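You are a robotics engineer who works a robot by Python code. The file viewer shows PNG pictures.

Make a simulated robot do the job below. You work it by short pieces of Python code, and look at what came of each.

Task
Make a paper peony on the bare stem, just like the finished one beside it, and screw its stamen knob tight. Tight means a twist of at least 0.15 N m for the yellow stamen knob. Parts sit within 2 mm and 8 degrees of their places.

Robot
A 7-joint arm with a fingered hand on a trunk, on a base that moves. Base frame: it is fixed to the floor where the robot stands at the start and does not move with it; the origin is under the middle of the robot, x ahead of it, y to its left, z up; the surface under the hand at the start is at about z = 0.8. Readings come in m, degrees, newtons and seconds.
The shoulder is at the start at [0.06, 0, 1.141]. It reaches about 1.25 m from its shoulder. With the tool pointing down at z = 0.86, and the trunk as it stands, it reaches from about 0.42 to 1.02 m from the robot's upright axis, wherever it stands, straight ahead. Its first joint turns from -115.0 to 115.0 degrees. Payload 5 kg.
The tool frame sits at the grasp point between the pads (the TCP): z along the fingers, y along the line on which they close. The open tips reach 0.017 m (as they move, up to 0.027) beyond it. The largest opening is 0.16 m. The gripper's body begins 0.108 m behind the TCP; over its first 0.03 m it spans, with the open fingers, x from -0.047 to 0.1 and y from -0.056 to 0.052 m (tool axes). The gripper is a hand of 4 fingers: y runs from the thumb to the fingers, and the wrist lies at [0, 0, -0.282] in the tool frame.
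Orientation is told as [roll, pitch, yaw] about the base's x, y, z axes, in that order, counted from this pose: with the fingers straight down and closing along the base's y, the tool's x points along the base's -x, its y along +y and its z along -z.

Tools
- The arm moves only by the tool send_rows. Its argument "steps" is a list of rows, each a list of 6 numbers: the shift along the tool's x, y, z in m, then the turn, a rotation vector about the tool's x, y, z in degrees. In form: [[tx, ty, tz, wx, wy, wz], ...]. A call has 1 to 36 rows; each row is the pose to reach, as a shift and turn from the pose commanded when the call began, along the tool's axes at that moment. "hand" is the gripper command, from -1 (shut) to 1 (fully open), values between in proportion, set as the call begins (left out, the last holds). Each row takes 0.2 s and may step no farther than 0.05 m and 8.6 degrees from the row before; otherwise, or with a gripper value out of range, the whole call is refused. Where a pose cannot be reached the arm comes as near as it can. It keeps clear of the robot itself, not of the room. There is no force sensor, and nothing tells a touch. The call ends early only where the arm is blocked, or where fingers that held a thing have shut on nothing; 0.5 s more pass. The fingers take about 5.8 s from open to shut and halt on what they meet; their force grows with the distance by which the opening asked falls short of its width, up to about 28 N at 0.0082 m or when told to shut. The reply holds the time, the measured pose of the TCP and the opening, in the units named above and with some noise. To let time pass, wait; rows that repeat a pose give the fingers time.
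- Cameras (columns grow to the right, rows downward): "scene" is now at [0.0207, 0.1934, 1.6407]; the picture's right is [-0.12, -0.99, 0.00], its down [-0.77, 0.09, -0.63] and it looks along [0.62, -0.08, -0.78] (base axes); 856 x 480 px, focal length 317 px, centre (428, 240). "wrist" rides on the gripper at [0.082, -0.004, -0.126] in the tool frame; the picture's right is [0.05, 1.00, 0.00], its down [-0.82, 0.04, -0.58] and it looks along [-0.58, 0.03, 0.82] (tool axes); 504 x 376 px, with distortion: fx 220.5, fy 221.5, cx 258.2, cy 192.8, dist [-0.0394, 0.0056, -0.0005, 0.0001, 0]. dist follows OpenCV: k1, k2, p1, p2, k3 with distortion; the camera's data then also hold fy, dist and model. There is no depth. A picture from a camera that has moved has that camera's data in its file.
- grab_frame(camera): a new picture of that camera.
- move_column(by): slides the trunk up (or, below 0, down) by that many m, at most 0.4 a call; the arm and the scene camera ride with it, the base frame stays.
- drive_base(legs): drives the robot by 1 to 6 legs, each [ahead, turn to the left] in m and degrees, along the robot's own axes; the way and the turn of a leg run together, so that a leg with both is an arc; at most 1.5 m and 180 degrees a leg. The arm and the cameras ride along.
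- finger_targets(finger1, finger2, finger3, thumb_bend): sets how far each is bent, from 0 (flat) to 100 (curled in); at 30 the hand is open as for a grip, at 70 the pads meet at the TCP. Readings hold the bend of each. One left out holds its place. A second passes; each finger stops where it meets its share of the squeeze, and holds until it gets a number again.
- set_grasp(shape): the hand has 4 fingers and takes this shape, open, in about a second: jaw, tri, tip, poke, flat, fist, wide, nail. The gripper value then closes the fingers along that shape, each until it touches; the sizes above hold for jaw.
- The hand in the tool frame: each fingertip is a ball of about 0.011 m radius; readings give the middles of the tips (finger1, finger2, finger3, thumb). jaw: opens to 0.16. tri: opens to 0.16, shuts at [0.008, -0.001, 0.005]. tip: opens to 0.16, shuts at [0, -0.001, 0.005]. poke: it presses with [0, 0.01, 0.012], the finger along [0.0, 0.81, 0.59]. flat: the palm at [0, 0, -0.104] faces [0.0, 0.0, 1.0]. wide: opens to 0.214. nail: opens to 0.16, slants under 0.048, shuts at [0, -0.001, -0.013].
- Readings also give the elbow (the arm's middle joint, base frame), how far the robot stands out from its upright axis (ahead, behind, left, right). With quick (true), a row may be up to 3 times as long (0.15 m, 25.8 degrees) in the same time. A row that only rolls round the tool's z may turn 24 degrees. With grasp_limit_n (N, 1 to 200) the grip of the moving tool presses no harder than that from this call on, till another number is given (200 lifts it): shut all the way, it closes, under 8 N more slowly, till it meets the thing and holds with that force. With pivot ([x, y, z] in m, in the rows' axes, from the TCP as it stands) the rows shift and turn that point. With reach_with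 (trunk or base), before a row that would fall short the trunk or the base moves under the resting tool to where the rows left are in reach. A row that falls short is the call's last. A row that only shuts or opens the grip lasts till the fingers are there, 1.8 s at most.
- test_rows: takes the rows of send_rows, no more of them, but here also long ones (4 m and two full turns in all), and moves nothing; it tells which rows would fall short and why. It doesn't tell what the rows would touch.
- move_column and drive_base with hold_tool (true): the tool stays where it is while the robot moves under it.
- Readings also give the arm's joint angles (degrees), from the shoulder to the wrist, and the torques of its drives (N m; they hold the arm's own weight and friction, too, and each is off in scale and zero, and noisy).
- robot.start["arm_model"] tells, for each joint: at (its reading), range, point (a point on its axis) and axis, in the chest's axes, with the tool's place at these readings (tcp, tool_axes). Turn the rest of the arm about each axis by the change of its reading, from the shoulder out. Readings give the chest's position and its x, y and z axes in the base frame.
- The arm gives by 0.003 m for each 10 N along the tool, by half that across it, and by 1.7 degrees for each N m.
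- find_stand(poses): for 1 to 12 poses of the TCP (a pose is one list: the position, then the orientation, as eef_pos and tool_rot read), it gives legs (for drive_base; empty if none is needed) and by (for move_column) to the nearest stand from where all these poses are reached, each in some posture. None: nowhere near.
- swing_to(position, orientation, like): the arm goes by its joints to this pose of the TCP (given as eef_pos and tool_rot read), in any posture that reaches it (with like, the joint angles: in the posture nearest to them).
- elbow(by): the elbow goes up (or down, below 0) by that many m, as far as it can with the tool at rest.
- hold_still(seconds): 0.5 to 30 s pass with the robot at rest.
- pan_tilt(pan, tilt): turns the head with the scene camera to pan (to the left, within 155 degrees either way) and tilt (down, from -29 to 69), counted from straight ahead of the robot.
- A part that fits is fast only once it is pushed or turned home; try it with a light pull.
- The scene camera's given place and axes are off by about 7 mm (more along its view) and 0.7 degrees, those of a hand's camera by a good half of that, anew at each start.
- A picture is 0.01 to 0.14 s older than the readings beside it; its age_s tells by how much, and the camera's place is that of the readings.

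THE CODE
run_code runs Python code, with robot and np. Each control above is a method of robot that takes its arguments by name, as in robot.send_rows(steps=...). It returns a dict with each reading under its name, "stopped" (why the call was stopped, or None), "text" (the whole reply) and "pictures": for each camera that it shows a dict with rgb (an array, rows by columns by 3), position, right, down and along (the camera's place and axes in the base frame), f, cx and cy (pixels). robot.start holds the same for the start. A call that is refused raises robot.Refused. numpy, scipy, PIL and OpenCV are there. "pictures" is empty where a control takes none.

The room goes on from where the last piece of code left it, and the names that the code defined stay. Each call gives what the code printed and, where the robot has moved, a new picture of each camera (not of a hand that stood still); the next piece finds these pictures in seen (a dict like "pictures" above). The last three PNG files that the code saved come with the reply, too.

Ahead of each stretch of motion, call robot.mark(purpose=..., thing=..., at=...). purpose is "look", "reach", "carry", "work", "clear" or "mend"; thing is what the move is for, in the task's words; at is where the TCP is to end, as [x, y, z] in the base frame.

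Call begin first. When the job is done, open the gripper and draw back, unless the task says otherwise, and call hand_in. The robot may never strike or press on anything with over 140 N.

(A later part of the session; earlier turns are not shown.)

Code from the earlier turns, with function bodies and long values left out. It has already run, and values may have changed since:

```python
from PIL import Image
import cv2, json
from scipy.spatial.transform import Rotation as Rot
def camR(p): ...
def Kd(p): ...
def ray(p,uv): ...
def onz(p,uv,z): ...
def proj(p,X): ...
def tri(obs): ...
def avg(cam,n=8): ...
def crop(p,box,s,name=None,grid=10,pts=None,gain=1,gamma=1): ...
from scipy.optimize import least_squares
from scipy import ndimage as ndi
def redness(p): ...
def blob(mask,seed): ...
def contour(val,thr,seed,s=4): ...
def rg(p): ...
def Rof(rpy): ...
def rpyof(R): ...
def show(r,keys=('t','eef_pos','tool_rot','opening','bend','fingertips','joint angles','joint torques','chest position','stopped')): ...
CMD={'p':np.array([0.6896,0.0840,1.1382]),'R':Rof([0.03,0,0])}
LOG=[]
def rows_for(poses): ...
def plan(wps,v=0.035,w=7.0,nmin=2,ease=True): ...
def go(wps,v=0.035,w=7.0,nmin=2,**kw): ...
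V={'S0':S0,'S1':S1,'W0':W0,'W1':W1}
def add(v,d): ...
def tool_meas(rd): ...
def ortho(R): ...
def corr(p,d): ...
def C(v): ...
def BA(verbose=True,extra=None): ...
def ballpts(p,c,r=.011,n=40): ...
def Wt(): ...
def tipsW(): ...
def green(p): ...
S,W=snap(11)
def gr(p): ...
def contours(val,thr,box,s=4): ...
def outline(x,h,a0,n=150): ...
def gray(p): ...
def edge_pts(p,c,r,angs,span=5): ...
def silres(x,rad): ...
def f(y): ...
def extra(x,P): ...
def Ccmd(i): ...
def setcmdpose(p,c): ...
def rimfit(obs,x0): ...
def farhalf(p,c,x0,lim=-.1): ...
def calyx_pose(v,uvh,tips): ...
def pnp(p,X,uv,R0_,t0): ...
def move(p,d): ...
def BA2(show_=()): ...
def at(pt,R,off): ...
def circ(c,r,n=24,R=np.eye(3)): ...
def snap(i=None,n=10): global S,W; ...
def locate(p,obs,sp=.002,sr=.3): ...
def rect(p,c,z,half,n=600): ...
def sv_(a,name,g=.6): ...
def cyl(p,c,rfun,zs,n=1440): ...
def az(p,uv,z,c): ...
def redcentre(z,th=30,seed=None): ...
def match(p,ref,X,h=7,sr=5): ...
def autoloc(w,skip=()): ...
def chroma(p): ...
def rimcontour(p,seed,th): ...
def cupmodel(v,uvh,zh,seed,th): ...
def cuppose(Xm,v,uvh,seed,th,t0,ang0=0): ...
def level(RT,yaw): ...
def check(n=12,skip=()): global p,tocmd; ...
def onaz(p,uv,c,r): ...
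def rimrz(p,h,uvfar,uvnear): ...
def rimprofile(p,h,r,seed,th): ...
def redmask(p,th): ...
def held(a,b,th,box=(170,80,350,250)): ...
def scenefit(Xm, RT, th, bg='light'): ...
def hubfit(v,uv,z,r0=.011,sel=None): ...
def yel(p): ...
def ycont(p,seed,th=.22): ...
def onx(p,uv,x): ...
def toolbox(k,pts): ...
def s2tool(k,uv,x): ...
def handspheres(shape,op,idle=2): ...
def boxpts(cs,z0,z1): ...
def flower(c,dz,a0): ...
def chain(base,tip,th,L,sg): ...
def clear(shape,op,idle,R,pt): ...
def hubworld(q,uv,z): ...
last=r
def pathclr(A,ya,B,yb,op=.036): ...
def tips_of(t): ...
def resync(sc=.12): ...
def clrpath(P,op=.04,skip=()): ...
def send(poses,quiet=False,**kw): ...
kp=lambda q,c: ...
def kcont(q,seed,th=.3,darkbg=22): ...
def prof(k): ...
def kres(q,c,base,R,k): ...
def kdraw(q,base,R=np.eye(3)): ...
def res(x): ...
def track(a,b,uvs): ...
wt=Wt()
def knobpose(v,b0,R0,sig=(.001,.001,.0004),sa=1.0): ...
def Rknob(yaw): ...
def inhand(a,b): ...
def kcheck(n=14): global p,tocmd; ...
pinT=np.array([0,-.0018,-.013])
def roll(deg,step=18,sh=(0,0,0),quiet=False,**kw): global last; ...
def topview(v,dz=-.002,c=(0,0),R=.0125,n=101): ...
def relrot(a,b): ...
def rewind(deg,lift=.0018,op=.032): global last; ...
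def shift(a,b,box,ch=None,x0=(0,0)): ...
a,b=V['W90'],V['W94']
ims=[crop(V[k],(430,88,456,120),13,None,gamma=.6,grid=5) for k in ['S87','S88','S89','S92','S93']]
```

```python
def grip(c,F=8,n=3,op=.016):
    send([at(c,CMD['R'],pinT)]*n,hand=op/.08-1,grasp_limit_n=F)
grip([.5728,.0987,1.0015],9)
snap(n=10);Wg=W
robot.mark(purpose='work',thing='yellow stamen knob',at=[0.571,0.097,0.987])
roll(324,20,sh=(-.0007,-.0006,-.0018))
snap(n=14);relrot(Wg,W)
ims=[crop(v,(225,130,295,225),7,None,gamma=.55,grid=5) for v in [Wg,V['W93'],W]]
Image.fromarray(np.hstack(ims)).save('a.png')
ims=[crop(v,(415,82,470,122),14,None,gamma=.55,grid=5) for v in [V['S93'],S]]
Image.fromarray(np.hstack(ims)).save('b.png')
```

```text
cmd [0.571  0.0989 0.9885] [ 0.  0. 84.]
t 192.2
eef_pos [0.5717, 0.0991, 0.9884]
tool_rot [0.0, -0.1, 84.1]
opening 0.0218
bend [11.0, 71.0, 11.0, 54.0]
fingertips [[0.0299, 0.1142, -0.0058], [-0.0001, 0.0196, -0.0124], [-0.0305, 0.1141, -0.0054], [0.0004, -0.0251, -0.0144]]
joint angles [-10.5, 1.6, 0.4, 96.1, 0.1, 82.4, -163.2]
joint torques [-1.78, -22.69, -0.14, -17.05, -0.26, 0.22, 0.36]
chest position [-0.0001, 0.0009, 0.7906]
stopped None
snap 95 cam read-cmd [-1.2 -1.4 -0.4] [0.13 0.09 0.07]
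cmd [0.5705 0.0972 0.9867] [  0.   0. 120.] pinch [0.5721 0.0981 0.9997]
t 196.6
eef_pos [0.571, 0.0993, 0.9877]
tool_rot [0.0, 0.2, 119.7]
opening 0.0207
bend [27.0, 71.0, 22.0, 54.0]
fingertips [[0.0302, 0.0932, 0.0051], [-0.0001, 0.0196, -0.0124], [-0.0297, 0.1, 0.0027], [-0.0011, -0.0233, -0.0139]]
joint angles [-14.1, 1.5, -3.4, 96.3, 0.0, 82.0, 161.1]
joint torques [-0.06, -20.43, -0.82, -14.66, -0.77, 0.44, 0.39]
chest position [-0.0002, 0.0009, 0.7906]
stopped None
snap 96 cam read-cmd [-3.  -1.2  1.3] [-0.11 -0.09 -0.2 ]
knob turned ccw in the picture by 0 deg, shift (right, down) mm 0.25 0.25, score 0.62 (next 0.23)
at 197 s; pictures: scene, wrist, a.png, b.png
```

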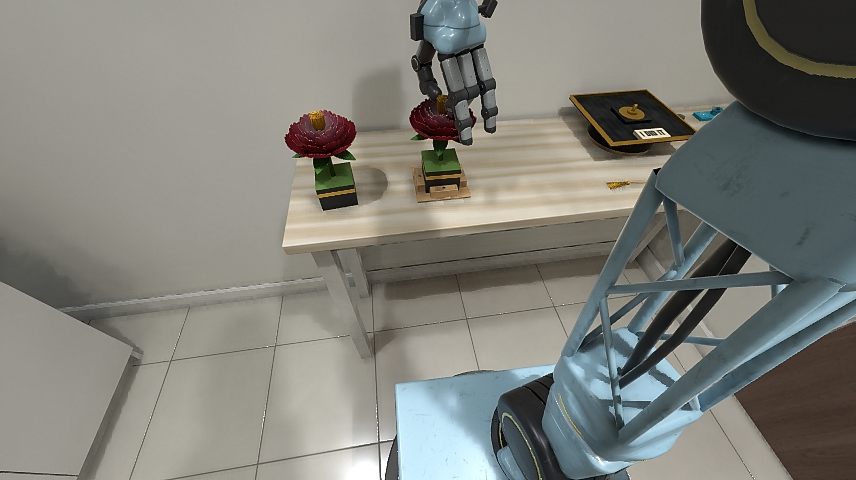

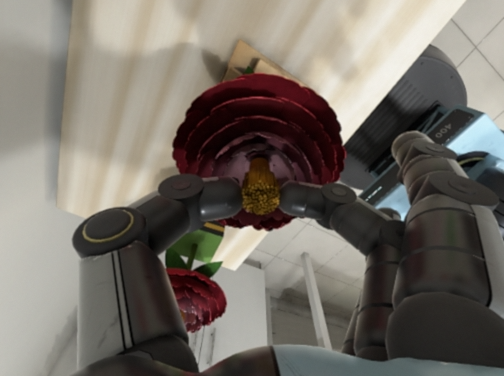

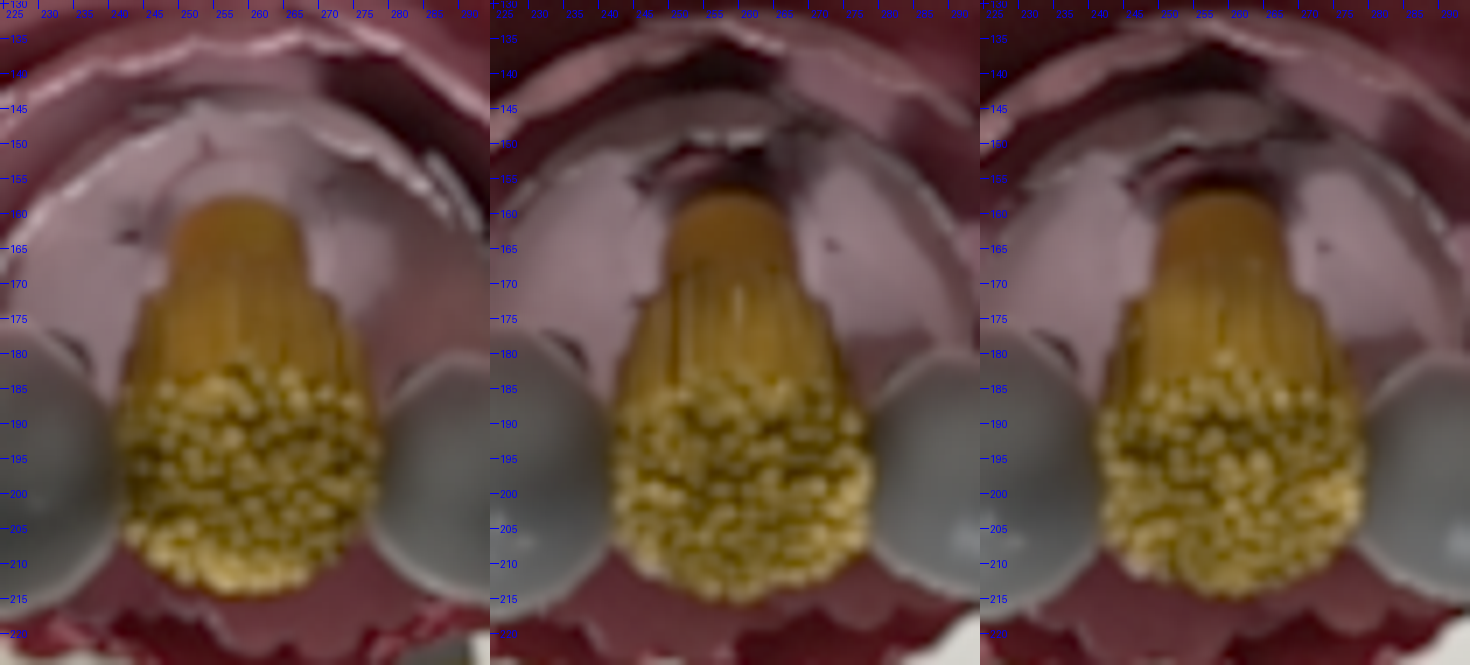

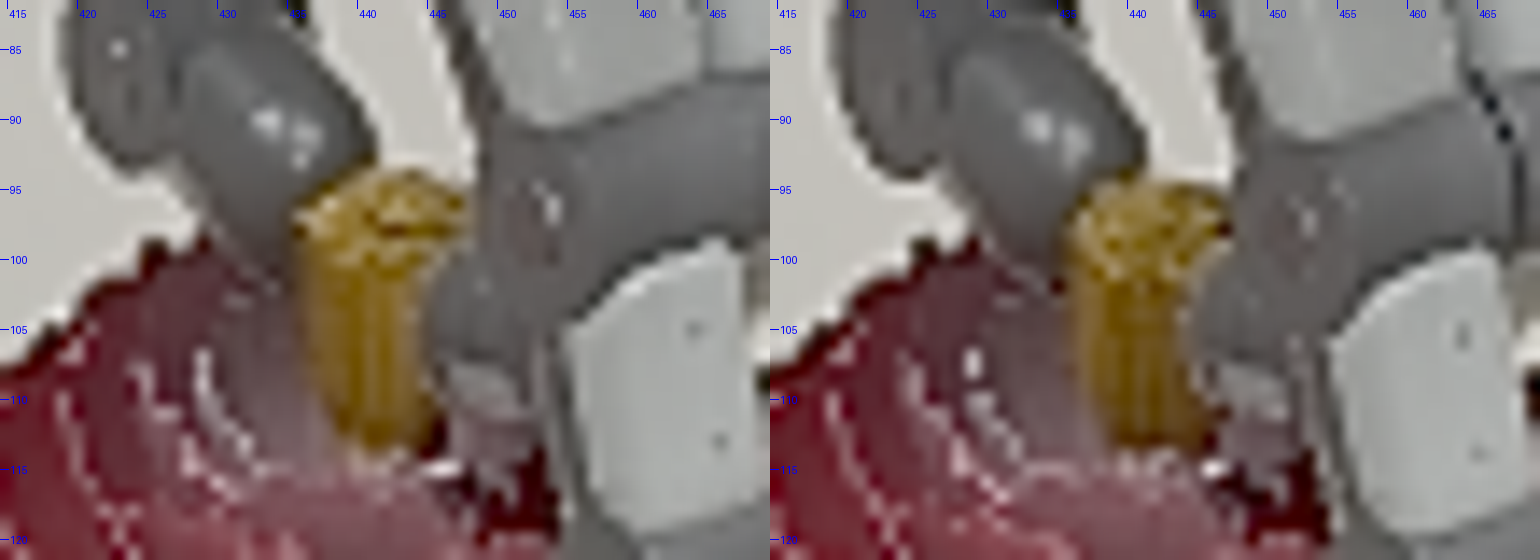

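```python
pinT=np.array([0,-.0012,-.013]);CEN=np.array([.5719,.0986])
def rewind(deg,c,op=.033):
    global last
    n=int(np.ceil(abs(deg)/23+1));k=np.ones(n);k[0]=k[-1]=.5;t=np.cumsum(k)/k.sum()
    s=CMD['R'].T@(np.array(c)-CMD['p']-CMD['R']@pinT)
    rows=[np.r_[s*.3,0,0,0],np.r_[s*.65,0,0,0],np.r_[s,0,0,0]]+[np.r_[s,0,0,-deg*a] for a in t]
    r=robot.send_rows(steps=[list(map(float,a)) for a in rows],pivot=list(map(float,pinT)),hand=op/.08-1)
    CMD['R']=CMD['R']@Rot.from_euler('z',-deg,degrees=True).as_matrix();CMD['p']=np.array(c)-CMD['R']@pinT
    last=r;LOG.append((dict(CMD),{k:v for k,v in r.items() if k!='pictures'}));print('cmd',CMD['p'],rpyof(CMD['R']),'pinch',c);show(r)
    if r['stopped'] or 'short' in r['text']: print('!!!',r['text'])
def height(b):
    a=V['W90'];x0=shift(a,b,(215,68,300,90),lambda v:ndi.gaussian_filter(rg(v),2))
    h=(shift(a,b,(240,160,249,169),x0=x0)+shift(a,b,(249,149,262,157),x0=x0))/2;k=shift(a,b,(247,155,272,167),yel,x0=x0)
    print('c1',x0,'hub',h,'c5 rim',shift(a,b,(228,144,292,156),x0=x0),'knob base',k,'-> lower by %.2f mm'%((h[1]-k[1])/.58))
robot.mark(purpose='reach',thing='yellow stamen knob',at=[0.571,0.099,0.988])
rewind(324,np.r_[CEN+[.0004,0],1.0016])
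snap(n=16);relrot(V['W90'],W);height(W)
a=crop(V['W90'],(215,120,305,225),8,None,gamma=.6,grid=5);b=crop(W,(215,120,305,225),8,None,gamma=.6,grid=5)
Image.fromarray(np.hstack([a,b])).save('a.png')
```

```text
cmd [0.5711 0.0987 0.9886] [ 0.  0. 84.] pinch [0.5723 0.0986 1.0016]
t 202.3
eef_pos [0.5708, 0.0998, 0.9887]
tool_rot [0.1, 0.2, 84.4]
opening 0.0338
bend [1.0, 67.0, 2.0, 52.0]
fingertips [[0.0303, 0.1252, -0.0147], [0.0, 0.0267, -0.012], [-0.0304, 0.1234, -0.0155], [0.0002, -0.029, -0.0142]]
joint angles [-7.5, 1.8, 3.7, 95.8, -0.2, 82.5, -163.2]
joint torques [-1.25, -21.48, 0.11, -16.04, -0.15, 0.22, 0.35]
chest position [-0.0002, 0.0009, 0.7906]
stopped None
snap 97 cam read-cmd [-0.1  0.   0.8] [-0.07  0.13  0.4 ]
knob turned ccw in the picture by 72 deg, shift (right, down) mm -0.25 -1.75, score 0.22 (next 0.21)
c1 [ 1.69 -4.02] hub [ 0.34 -2.24] c5 rim [ 0.85 -2.61] knob base [ 0.54 -3.09] -> lower by 1.47 mm
at 202 s; pictures: scene, wrist, a.png
```

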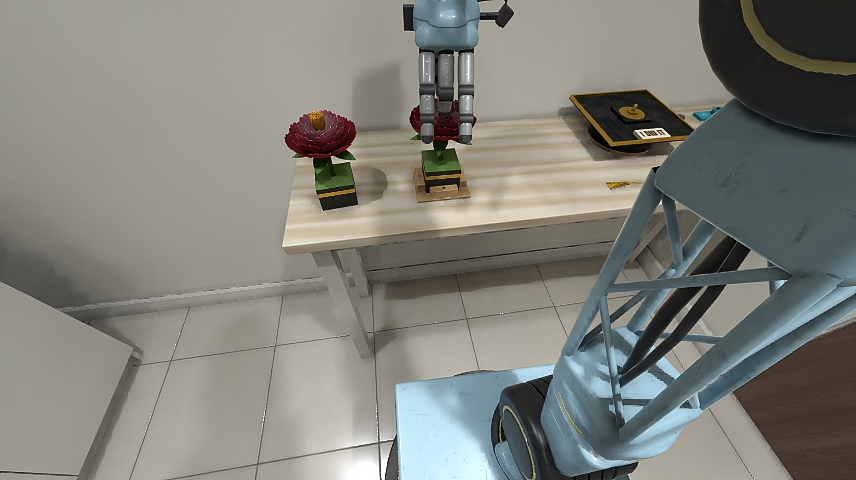

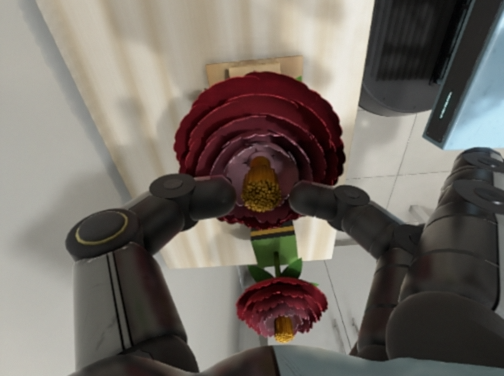

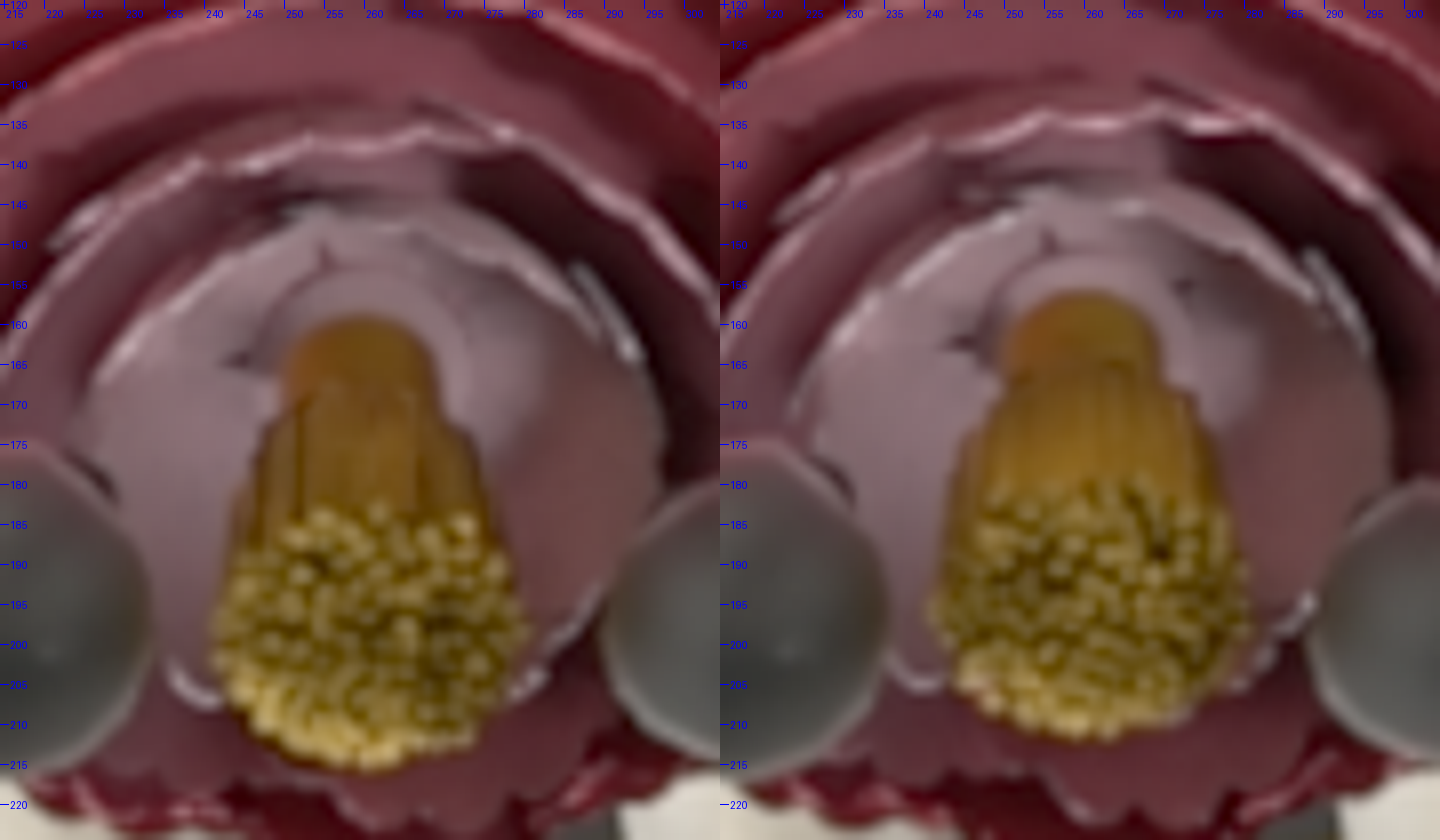

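```python
grip([.5722,.0982,1.0004],9)
snap(n=10);Wg=W
robot.mark(purpose='work',thing='yellow stamen knob',at=[0.571,0.098,0.987])
roll(324,20,sh=(-.0003,.0004,-.0007))
snap(n=14);relrot(Wg,W)
ims=[crop(v,(225,130,295,225),7,None,gamma=.55,grid=5) for v in [Wg,V['W96'],W]]
Image.fromarray(np.hstack(ims)).save('a.png')
ims=[crop(v,(415,82,470,122),14,None,gamma=.55,grid=5) for v in [V['S96'],S]]
Image.fromarray(np.hstack(ims)).save('b.png')
```

```text
cmd [0.571  0.0983 0.9874] [ 0.  0. 84.]
t 203.3
eef_pos [0.5706, 0.099, 0.987]
tool_rot [0.1, 0.1, 84.0]
opening 0.0236
bend [2.0, 70.0, 4.0, 54.0]
fingertips [[0.0302, 0.1242, -0.0134], [0.0003, 0.0202, -0.013], [-0.0298, 0.1216, -0.013], [0.0004, -0.0258, -0.0139]]
joint angles [-7.4, 1.8, 3.6, 96.0, -0.2, 82.4, -162.9]
joint torques [-1.47, -21.1, -0.09, -16.32, -0.3, -0.06, 0.41]
chest position [-0.0002, 0.0009, 0.7906]
stopped None
snap 98 cam read-cmd [-1.3 -0.5  1. ] [-0.15  0.09  0.09]
cmd [0.5709 0.098  0.9867] [  0.   0. 120.] pinch [0.5719 0.0986 0.9997]
t 207.6
eef_pos [0.5702, 0.0977, 0.9864]
tool_rot [-0.1, 0.0, 119.6]
opening 0.0207
bend [18.0, 71.0, 27.0, 55.0]
fingertips [[0.0301, 0.1034, 0.0022], [-0.0002, 0.0202, -0.0117], [-0.0305, 0.0944, 0.0046], [-0.0003, -0.0247, -0.0132]]
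joint angles [-11.8, 1.6, -1.0, 96.3, 0.1, 82.1, 161.0]
joint torques [-1.04, -21.04, -0.34, -16.43, -0.36, 0.62, 0.36]
chest position [-0.0, 0.0009, 0.7906]
stopped None
snap 99 cam read-cmd [-0.9 -2.6  0.9] [ 0.07  0.03 -0.24]
knob turned ccw in the picture by 2 deg, shift (right, down) mm -0.25 0.00, score 0.58 (next 0.21)
at 208 s; pictures: scene, wrist, a.png, b.png
```

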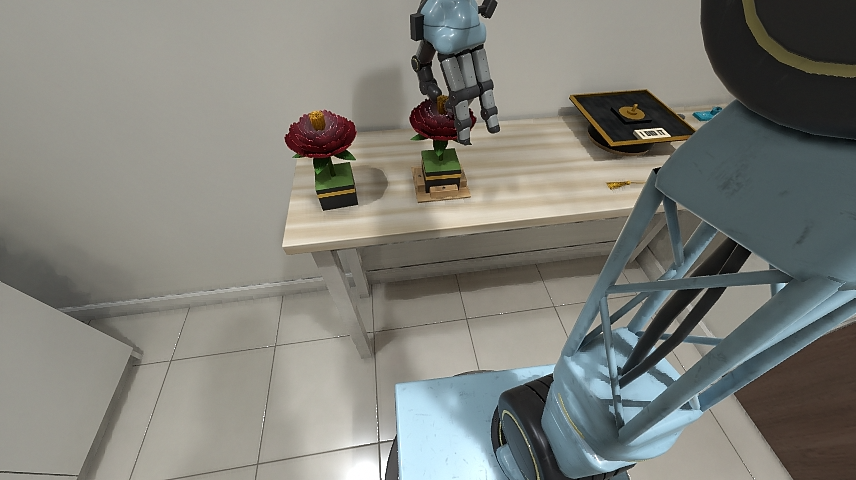

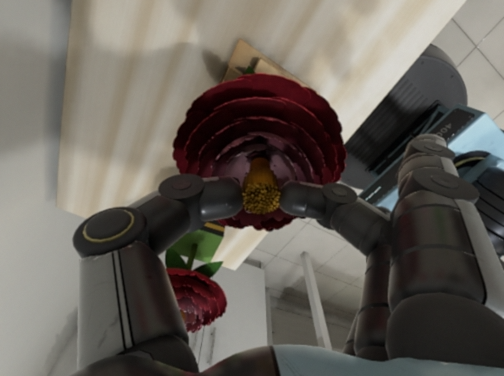

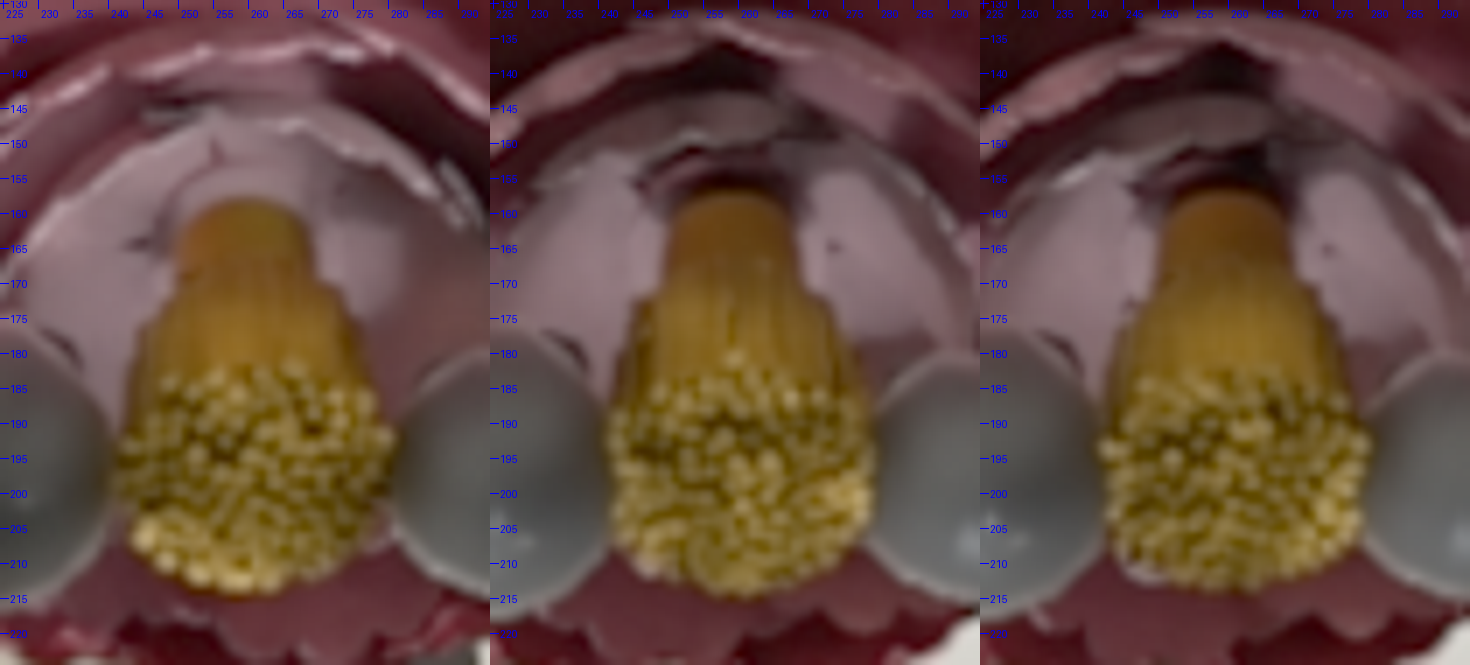

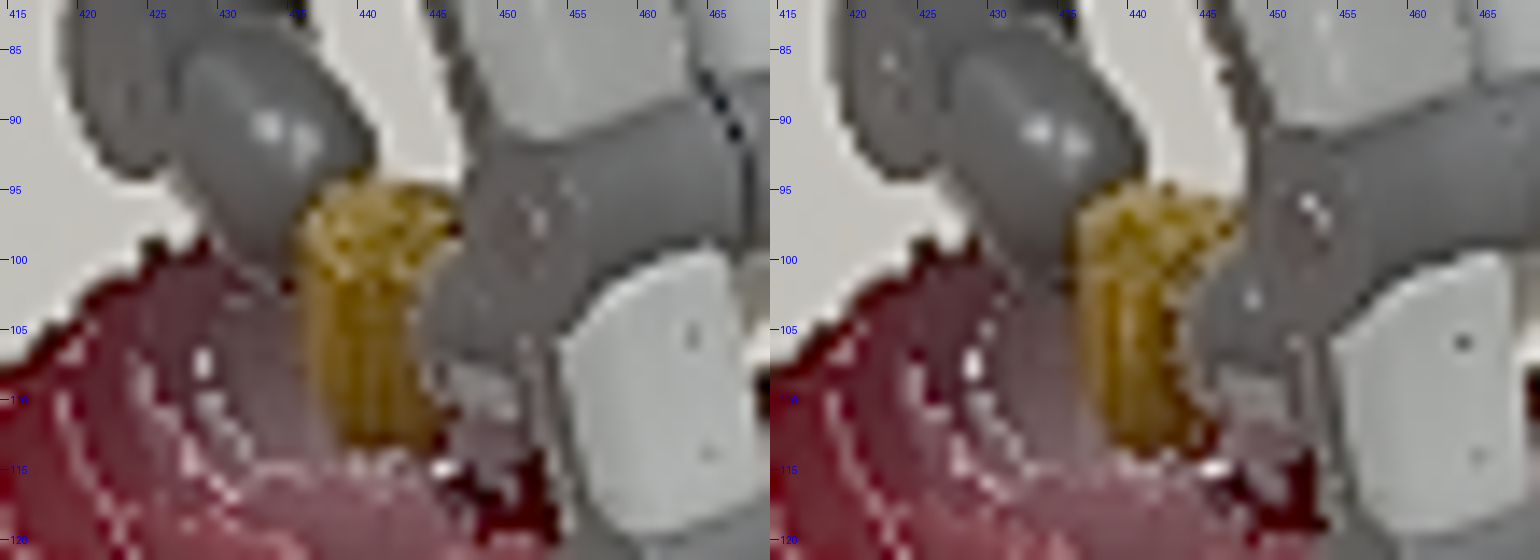

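```python
robot.mark(purpose='reach',thing='yellow stamen knob',at=[0.571,0.098,0.988])
rewind(324,[.5722,.0982,1.0008])
snap(n=16);relrot(V['W97'],W);height(W)
a=crop(V['W97'],(230,135,290,185),12,None,gamma=.6,grid=5);b=crop(W,(230,135,290,185),12,None,gamma=.6,grid=5)
Image.fromarray(np.hstack([a,b])).save('a.png')
```

```text
cmd [0.571  0.0983 0.9878] [ 0.  0. 84.] pinch [0.5722, 0.0982, 1.0008]
t 213.5
eef_pos [0.5708, 0.0981, 0.9883]
tool_rot [0.1, -0.1, 84.4]
opening 0.0328
bend [2.0, 67.0, 2.0, 52.0]
fingertips [[0.0303, 0.1239, -0.0131], [0.0004, 0.027, -0.0104], [-0.0307, 0.1236, -0.0141], [-0.0008, -0.0301, -0.014]]
joint angles [-5.6, 1.6, 5.3, 96.1, -0.1, 82.3, -163.3]
joint torques [-1.24, -20.89, 0.77, -16.56, -0.15, 0.25, 0.41]
chest position [-0.0002, 0.0009, 0.7906]
stopped None
snap 100 cam read-cmd [-1.1 -2.   1.2] [0.06 0.04 0.41]
knob turned ccw in the picture by 39 deg, shift (right, down) mm 0.50 2.50, score 0.49 (next 0.35)
c1 [0.46 0.19] hub [-0.21  1.17] c5 rim [-0.27  0.8 ] knob base [-0.63 -0.57] -> lower by 3.00 mm
at 213 s; pictures: scene, wrist, a.png
```

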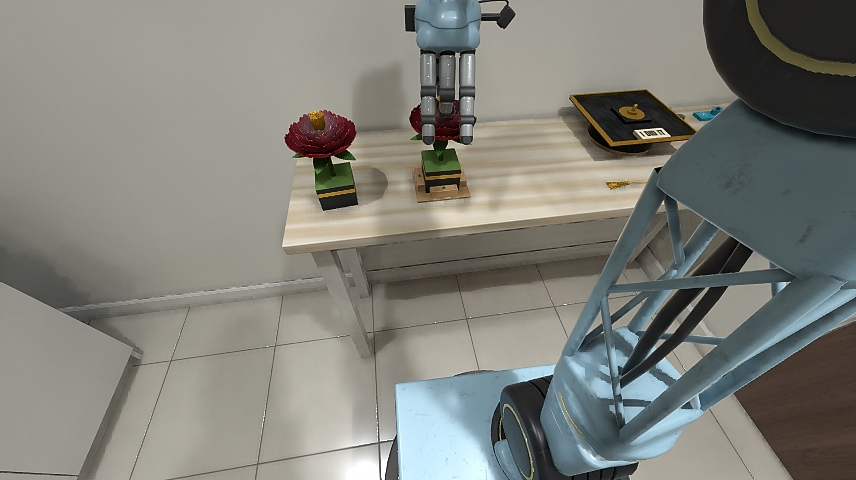

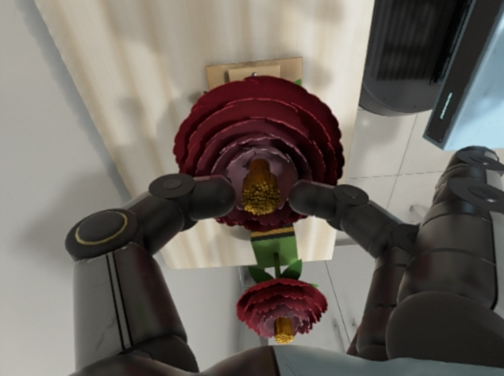

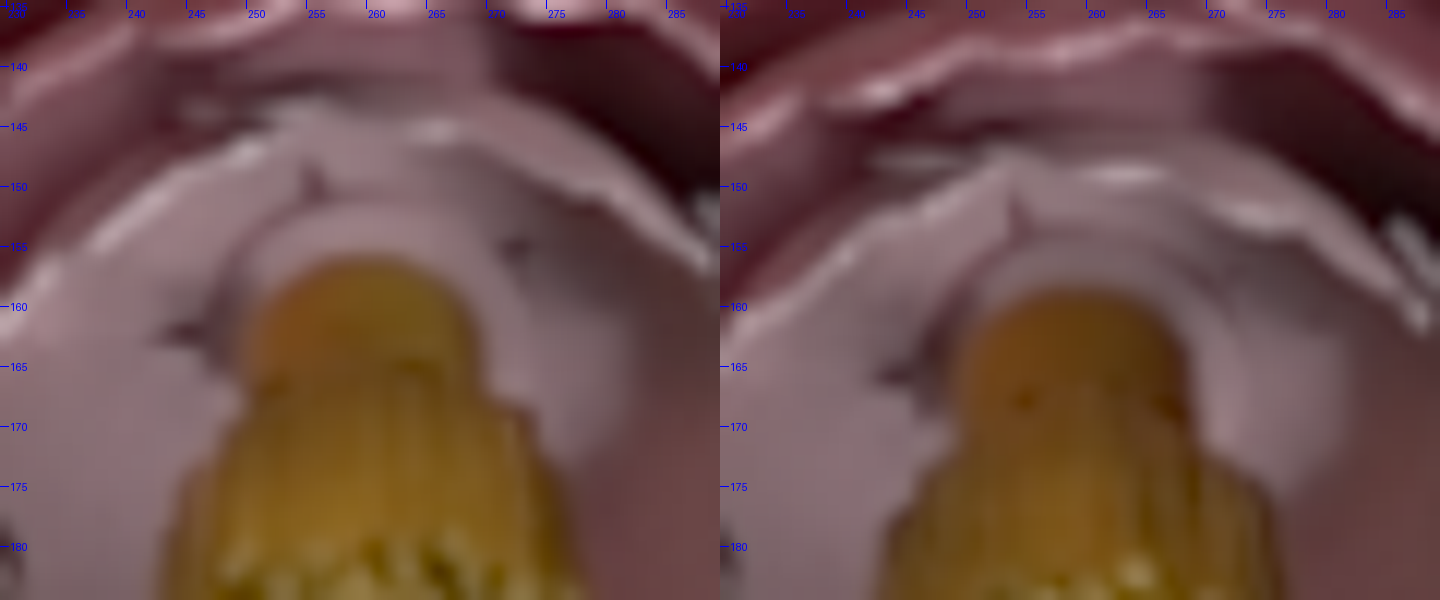

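```python
grip([.5722,.0988,.9999],13,n=4,op=.014)
snap(n=10);Wg=W
robot.mark(purpose='work',thing='yellow stamen knob',at=[0.572,0.099,0.987])
turned=0
for i in range(4):
    roll(81,20,sh=(-.0003,-.0002,-.0003) if i==0 else (0,0,-.0001),quiet=True);turned+=81
    snap(n=8);print(turned,'torques',last['joint torques'],last['opening'],last['fingertips'][1::2]);sl=relrot(Wg,W)
    if abs(sl)>4 or abs(last['joint torques'][6]-.38)>.13: break
ims=[crop(v,(225,130,295,225),9,None,gamma=.55,grid=5) for v in [Wg,W]]
Image.fromarray(np.hstack(ims)).save('a.png')
ims=[crop(v,(415,82,470,122),14,None,gamma=.55,grid=5) for v in [V['S92'],S]]
Image.fromarray(np.hstack(ims)).save('b.png')
```

```text
cmd [0.571  0.0989 0.9869] [ 0.  0. 84.]
t 214.7
eef_pos [0.5707, 0.0987, 0.9876]
tool_rot [0.0, 0.0, 84.0]
opening 0.0209
bend [11.0, 72.0, 12.0, 54.0]
fingertips [[0.03, 0.1123, -0.0036], [0.0007, 0.0182, -0.013], [-0.0304, 0.1118, -0.0027], [0.0001, -0.0251, -0.0147]]
joint angles [-5.7, 1.6, 5.4, 96.3, -0.1, 82.1, -162.8]
joint torques [-1.89, -22.04, -0.08, -17.58, -0.1, 0.45, 0.34]
chest position [-0.0001, 0.0009, 0.7906]
stopped None
snap 101 cam read-cmd [-2.  -0.8  0.5] [ 0.01  0.03 -0.09]
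snap 102 cam read-cmd [ 0.8 -1.2  1.4] [-0.04  0.13 -0.01]
81 torques [-2.2, -21.98, 0.1, -16.41, -0.02, 0.52, 0.25] 0.0198 [[0.0003, 0.0185, -0.0127], [0.0004, -0.0237, -0.0147]]
knob turned ccw in the picture by 1 deg, shift (right, down) mm 0.50 0.00, score 0.62 (next 0.23)
snap 103 cam read-cmd [ 1.  -1.9  1.4] [0.16 0.17 0.11]
162 torques [-2.02, -22.51, 1.15, -15.75, 0.25, 0.23, 0.41] 0.02 [[0.0001, 0.0193, -0.0116], [0.0004, -0.0237, -0.0147]]
knob turned ccw in the picture by 0 deg, shift (right, down) mm 0.50 0.00, score 0.59 (next 0.25)
snap 104 cam read-cmd [-1.9 -2.9  0.5] [ 0.25 -0.16 -0.05]
243 torques [-2.13, -21.43, 0.82, -16.77, -0.03, -0.02, 0.26] 0.0199 [[0.0001, 0.0193, -0.0116], [0.0004, -0.0237, -0.0147]]
knob turned ccw in the picture by 0 deg, shift (right, down) mm 0.50 0.00, score 0.68 (next 0.24)
snap 105 cam read-cmd [-1.5 -2.3  0.3] [-0.25 -0.28 -0.22]
324 torques [-1.95, -21.1, 0.37, -16.48, -0.55, -0.1, 0.35] 0.0195 [[0.0001, 0.0193, -0.0116], [0.0004, -0.0237, -0.0147]]
knob turned ccw in the picture by 0 deg, shift (right, down) mm 0.50 -0.25, score 0.64 (next 0.23)
at 221 s; pictures: scene, wrist, a.png, b.png
```

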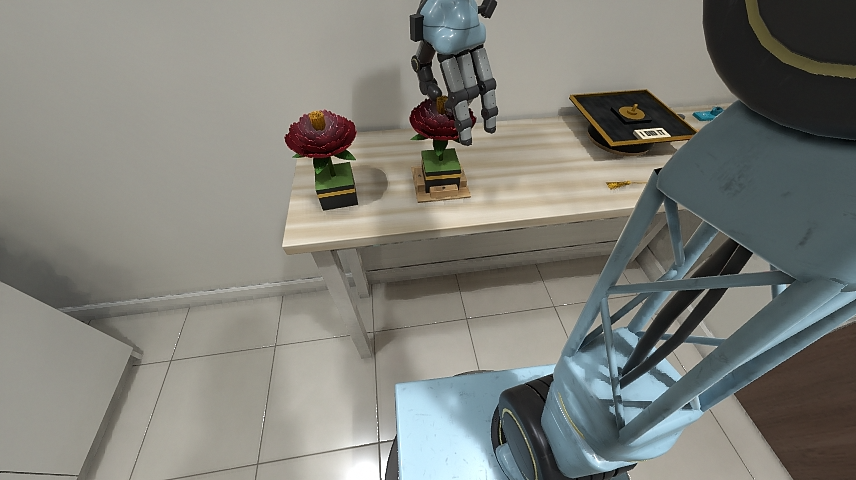

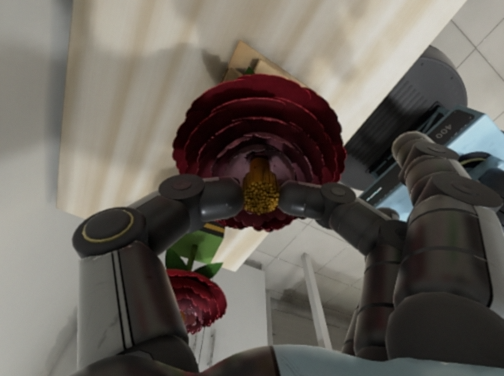

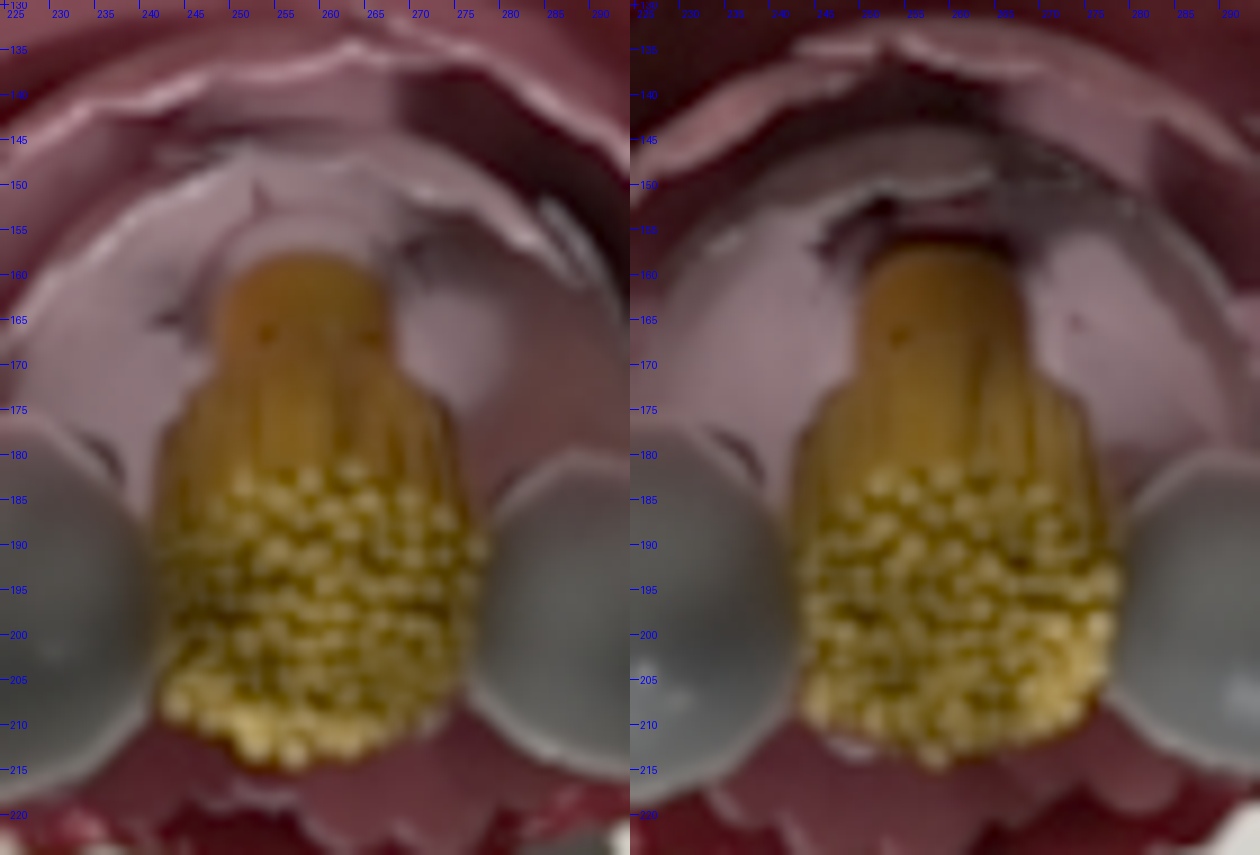

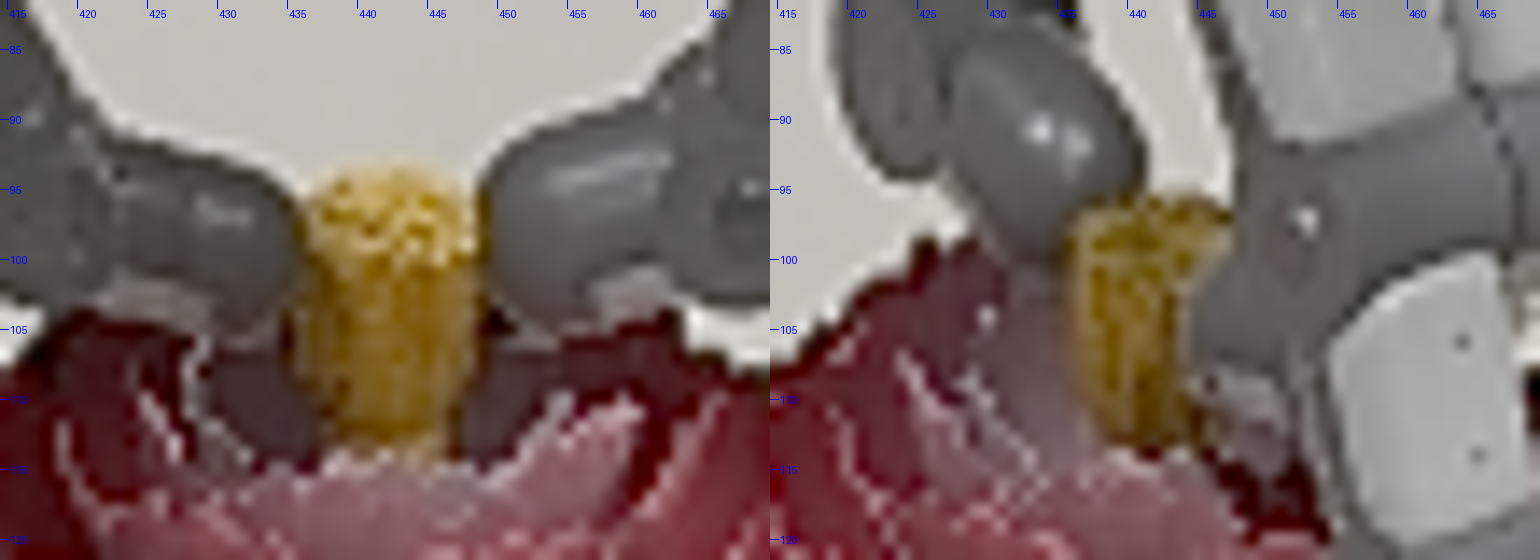

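```python
robot.mark(purpose='reach',thing='yellow stamen knob',at=[0.571,0.099,0.988])
rewind(324,[.5724,.0986,1.0007])
snap(n=16);relrot(V['W100'],W);height(W)
a=crop(V['W100'],(215,120,305,225),8,None,gamma=.6,grid=5);b=crop(W,(215,120,305,225),8,None,gamma=.6,grid=5)
Image.fromarray(np.hstack([a,b])).save('a.png')
ims=[crop(V[k],(412,82,472,127),12,None,gamma=.55,grid=5) for k in ['S92','S102','S103','S104']]
Image.fromarray(np.vstack([np.hstack(ims[:2]),np.hstack(ims[2:])])).save('b.png')
```

```text
cmd [0.5712 0.0987 0.9877] [ 0.  0. 84.] pinch [0.5724, 0.0986, 1.0007]
t 226.8
eef_pos [0.572, 0.098, 0.9876]
tool_rot [0.0, -0.1, 84.1]
opening 0.0322
bend [1.0, 67.0, 1.0, 52.0]
fingertips [[0.0301, 0.1253, -0.0157], [0.0003, 0.0274, -0.011], [-0.0303, 0.1257, -0.0152], [0.0008, -0.0287, -0.0135]]
joint angles [-4.6, 1.7, 6.5, 96.1, -0.1, 82.2, -163.1]
joint torques [-1.74, -20.68, 0.06, -16.41, -0.15, 0.25, 0.47]
chest position [-0.0001, 0.0008, 0.7906]
stopped None
snap 106 cam read-cmd [-0.5 -0.9  0.1] [-0.06  0.    0.09]
knob turned ccw in the picture by 37 deg, shift (right, down) mm -0.50 -1.25, score 0.42 (next 0.24)
c1 [ 0.11 -1.94] hub [-3.68  -1.435] c5 rim [-0.29 -2.89] knob base [ 0.59 -2.12] -> lower by 1.18 mm
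at 227 s; pictures: scene, wrist, a.png, b.png
```

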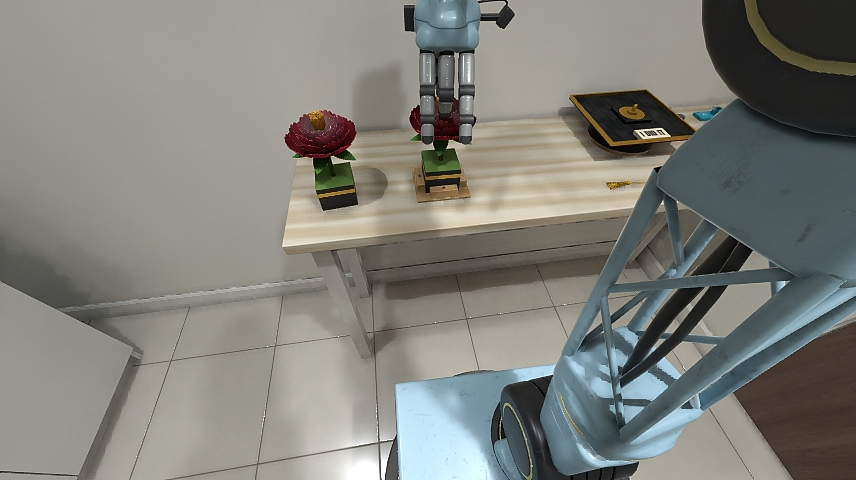

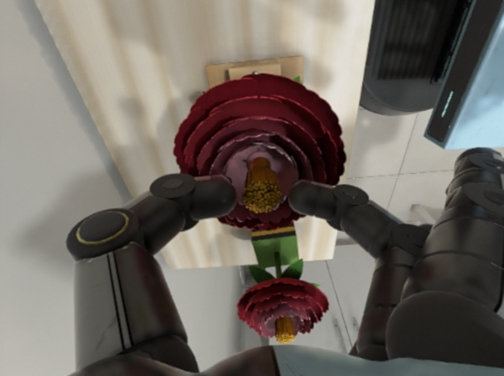

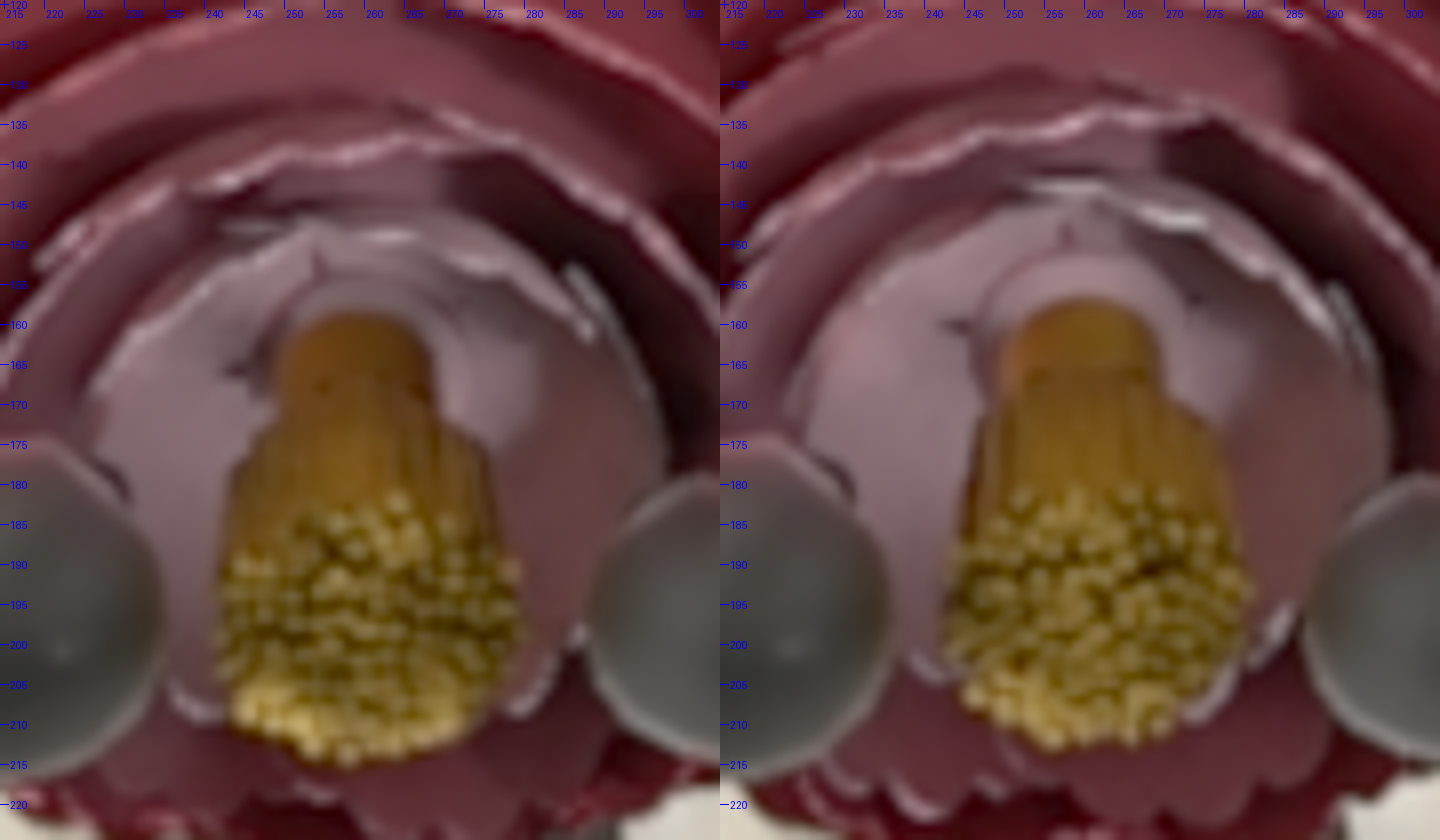

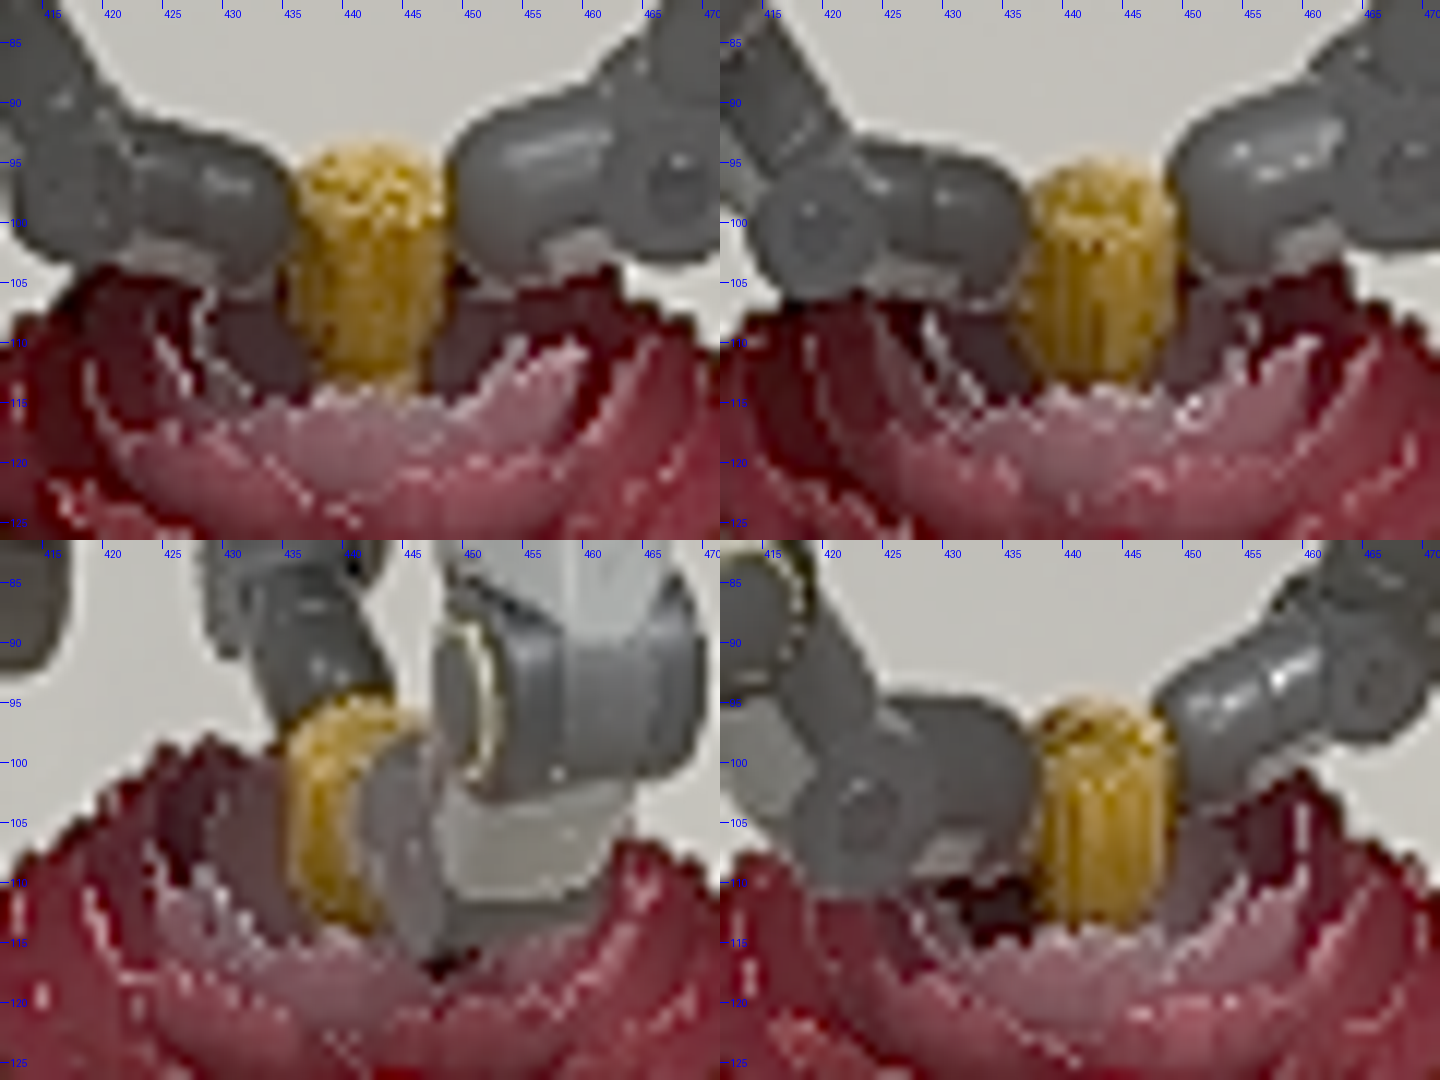

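```python
grip([.5720,.0985,.9997],13,n=4,op=.014)
snap(n=10);Wg=W
robot.mark(purpose='work',thing='yellow stamen knob',at=[0.572,0.099,0.987])
turned=0
for i in range(4):
    roll(81,20,sh=(-.0001,0,-.0002) if i==0 else (0,0,-.0001),quiet=True);turned+=81
    snap(n=8);print(turned,'torques',last['joint torques'],last['opening'],last['fingertips'][1::2]);sl=relrot(Wg,W)
    if abs(sl)>4 or abs(last['joint torques'][6]-.37)>.14: break
ims=[crop(v,(225,130,295,225),9,None,gamma=.55,grid=5) for v in [Wg,W]]
Image.fromarray(np.hstack(ims)).save('a.png')
ims=[crop(v,(415,82,470,122),14,None,gamma=.55,grid=5) for v in [V['S102'],S]]
Image.fromarray(np.hstack(ims)).save('b.png')
```

```text
cmd [0.5708 0.0986 0.9867] [ 0.  0. 84.]
t 228.7
eef_pos [0.5718, 0.0983, 0.9871]
tool_rot [0.0, 0.0, 84.0]
opening 0.0188
bend [22.0, 71.0, 23.0, 55.0]
fingertips [[0.0308, 0.1004, 0.0035], [0.0005, 0.0194, -0.0122], [-0.0294, 0.0993, 0.0039], [0.0006, -0.0241, -0.0134]]
joint angles [-4.6, 1.7, 6.5, 96.2, -0.1, 82.1, -162.9]
joint torques [-1.39, -23.27, 0.07, -18.84, -0.27, 0.12, 0.38]
chest position [-0.0001, 0.0009, 0.7905]
stopped None
snap 107 cam read-cmd [-0.8 -1.   0.4] [ 0.03 -0.02  0.08]
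snap 108 cam read-cmd [ 0.2 -0.4  0.7] [0.12 0.05 0.01]
81 torques [-1.41, -22.8, 0.81, -17.95, 0.17, 0.23, 0.37] 0.0186 [[0.0005, 0.0194, -0.0122], [0.0006, -0.0241, -0.0134]]
knob turned ccw in the picture by 0 deg, shift (right, down) mm -0.25 0.00, score 0.59 (next 0.24)
snap 109 cam read-cmd [ 2.4 -2.   0.2] [ 0.2  -0.   -0.07]
162 torques [-1.85, -22.83, 1.11, -17.7, 0.01, 0.08, 0.39] 0.0186 [[0.0005, 0.0194, -0.0122], [0.0006, -0.0241, -0.0134]]
knob turned ccw in the picture by 0 deg, shift (right, down) mm -0.25 0.00, score 0.57 (next 0.23)
snap 110 cam read-cmd [-1.1 -3.5  0.5] [-0.08 -0.22  0.2 ]
243 torques [-1.92, -23.07, -0.07, -17.44, -0.15, 0.11, 0.48] 0.0186 [[0.0005, 0.0194, -0.0122], [0.0006, -0.0241, -0.0134]]
knob turned ccw in the picture by 8 deg, shift (right, down) mm -0.25 -0.75, score 0.60 (next 0.22)
at 234 s; pictures: scene, wrist, a.png, b.png
```

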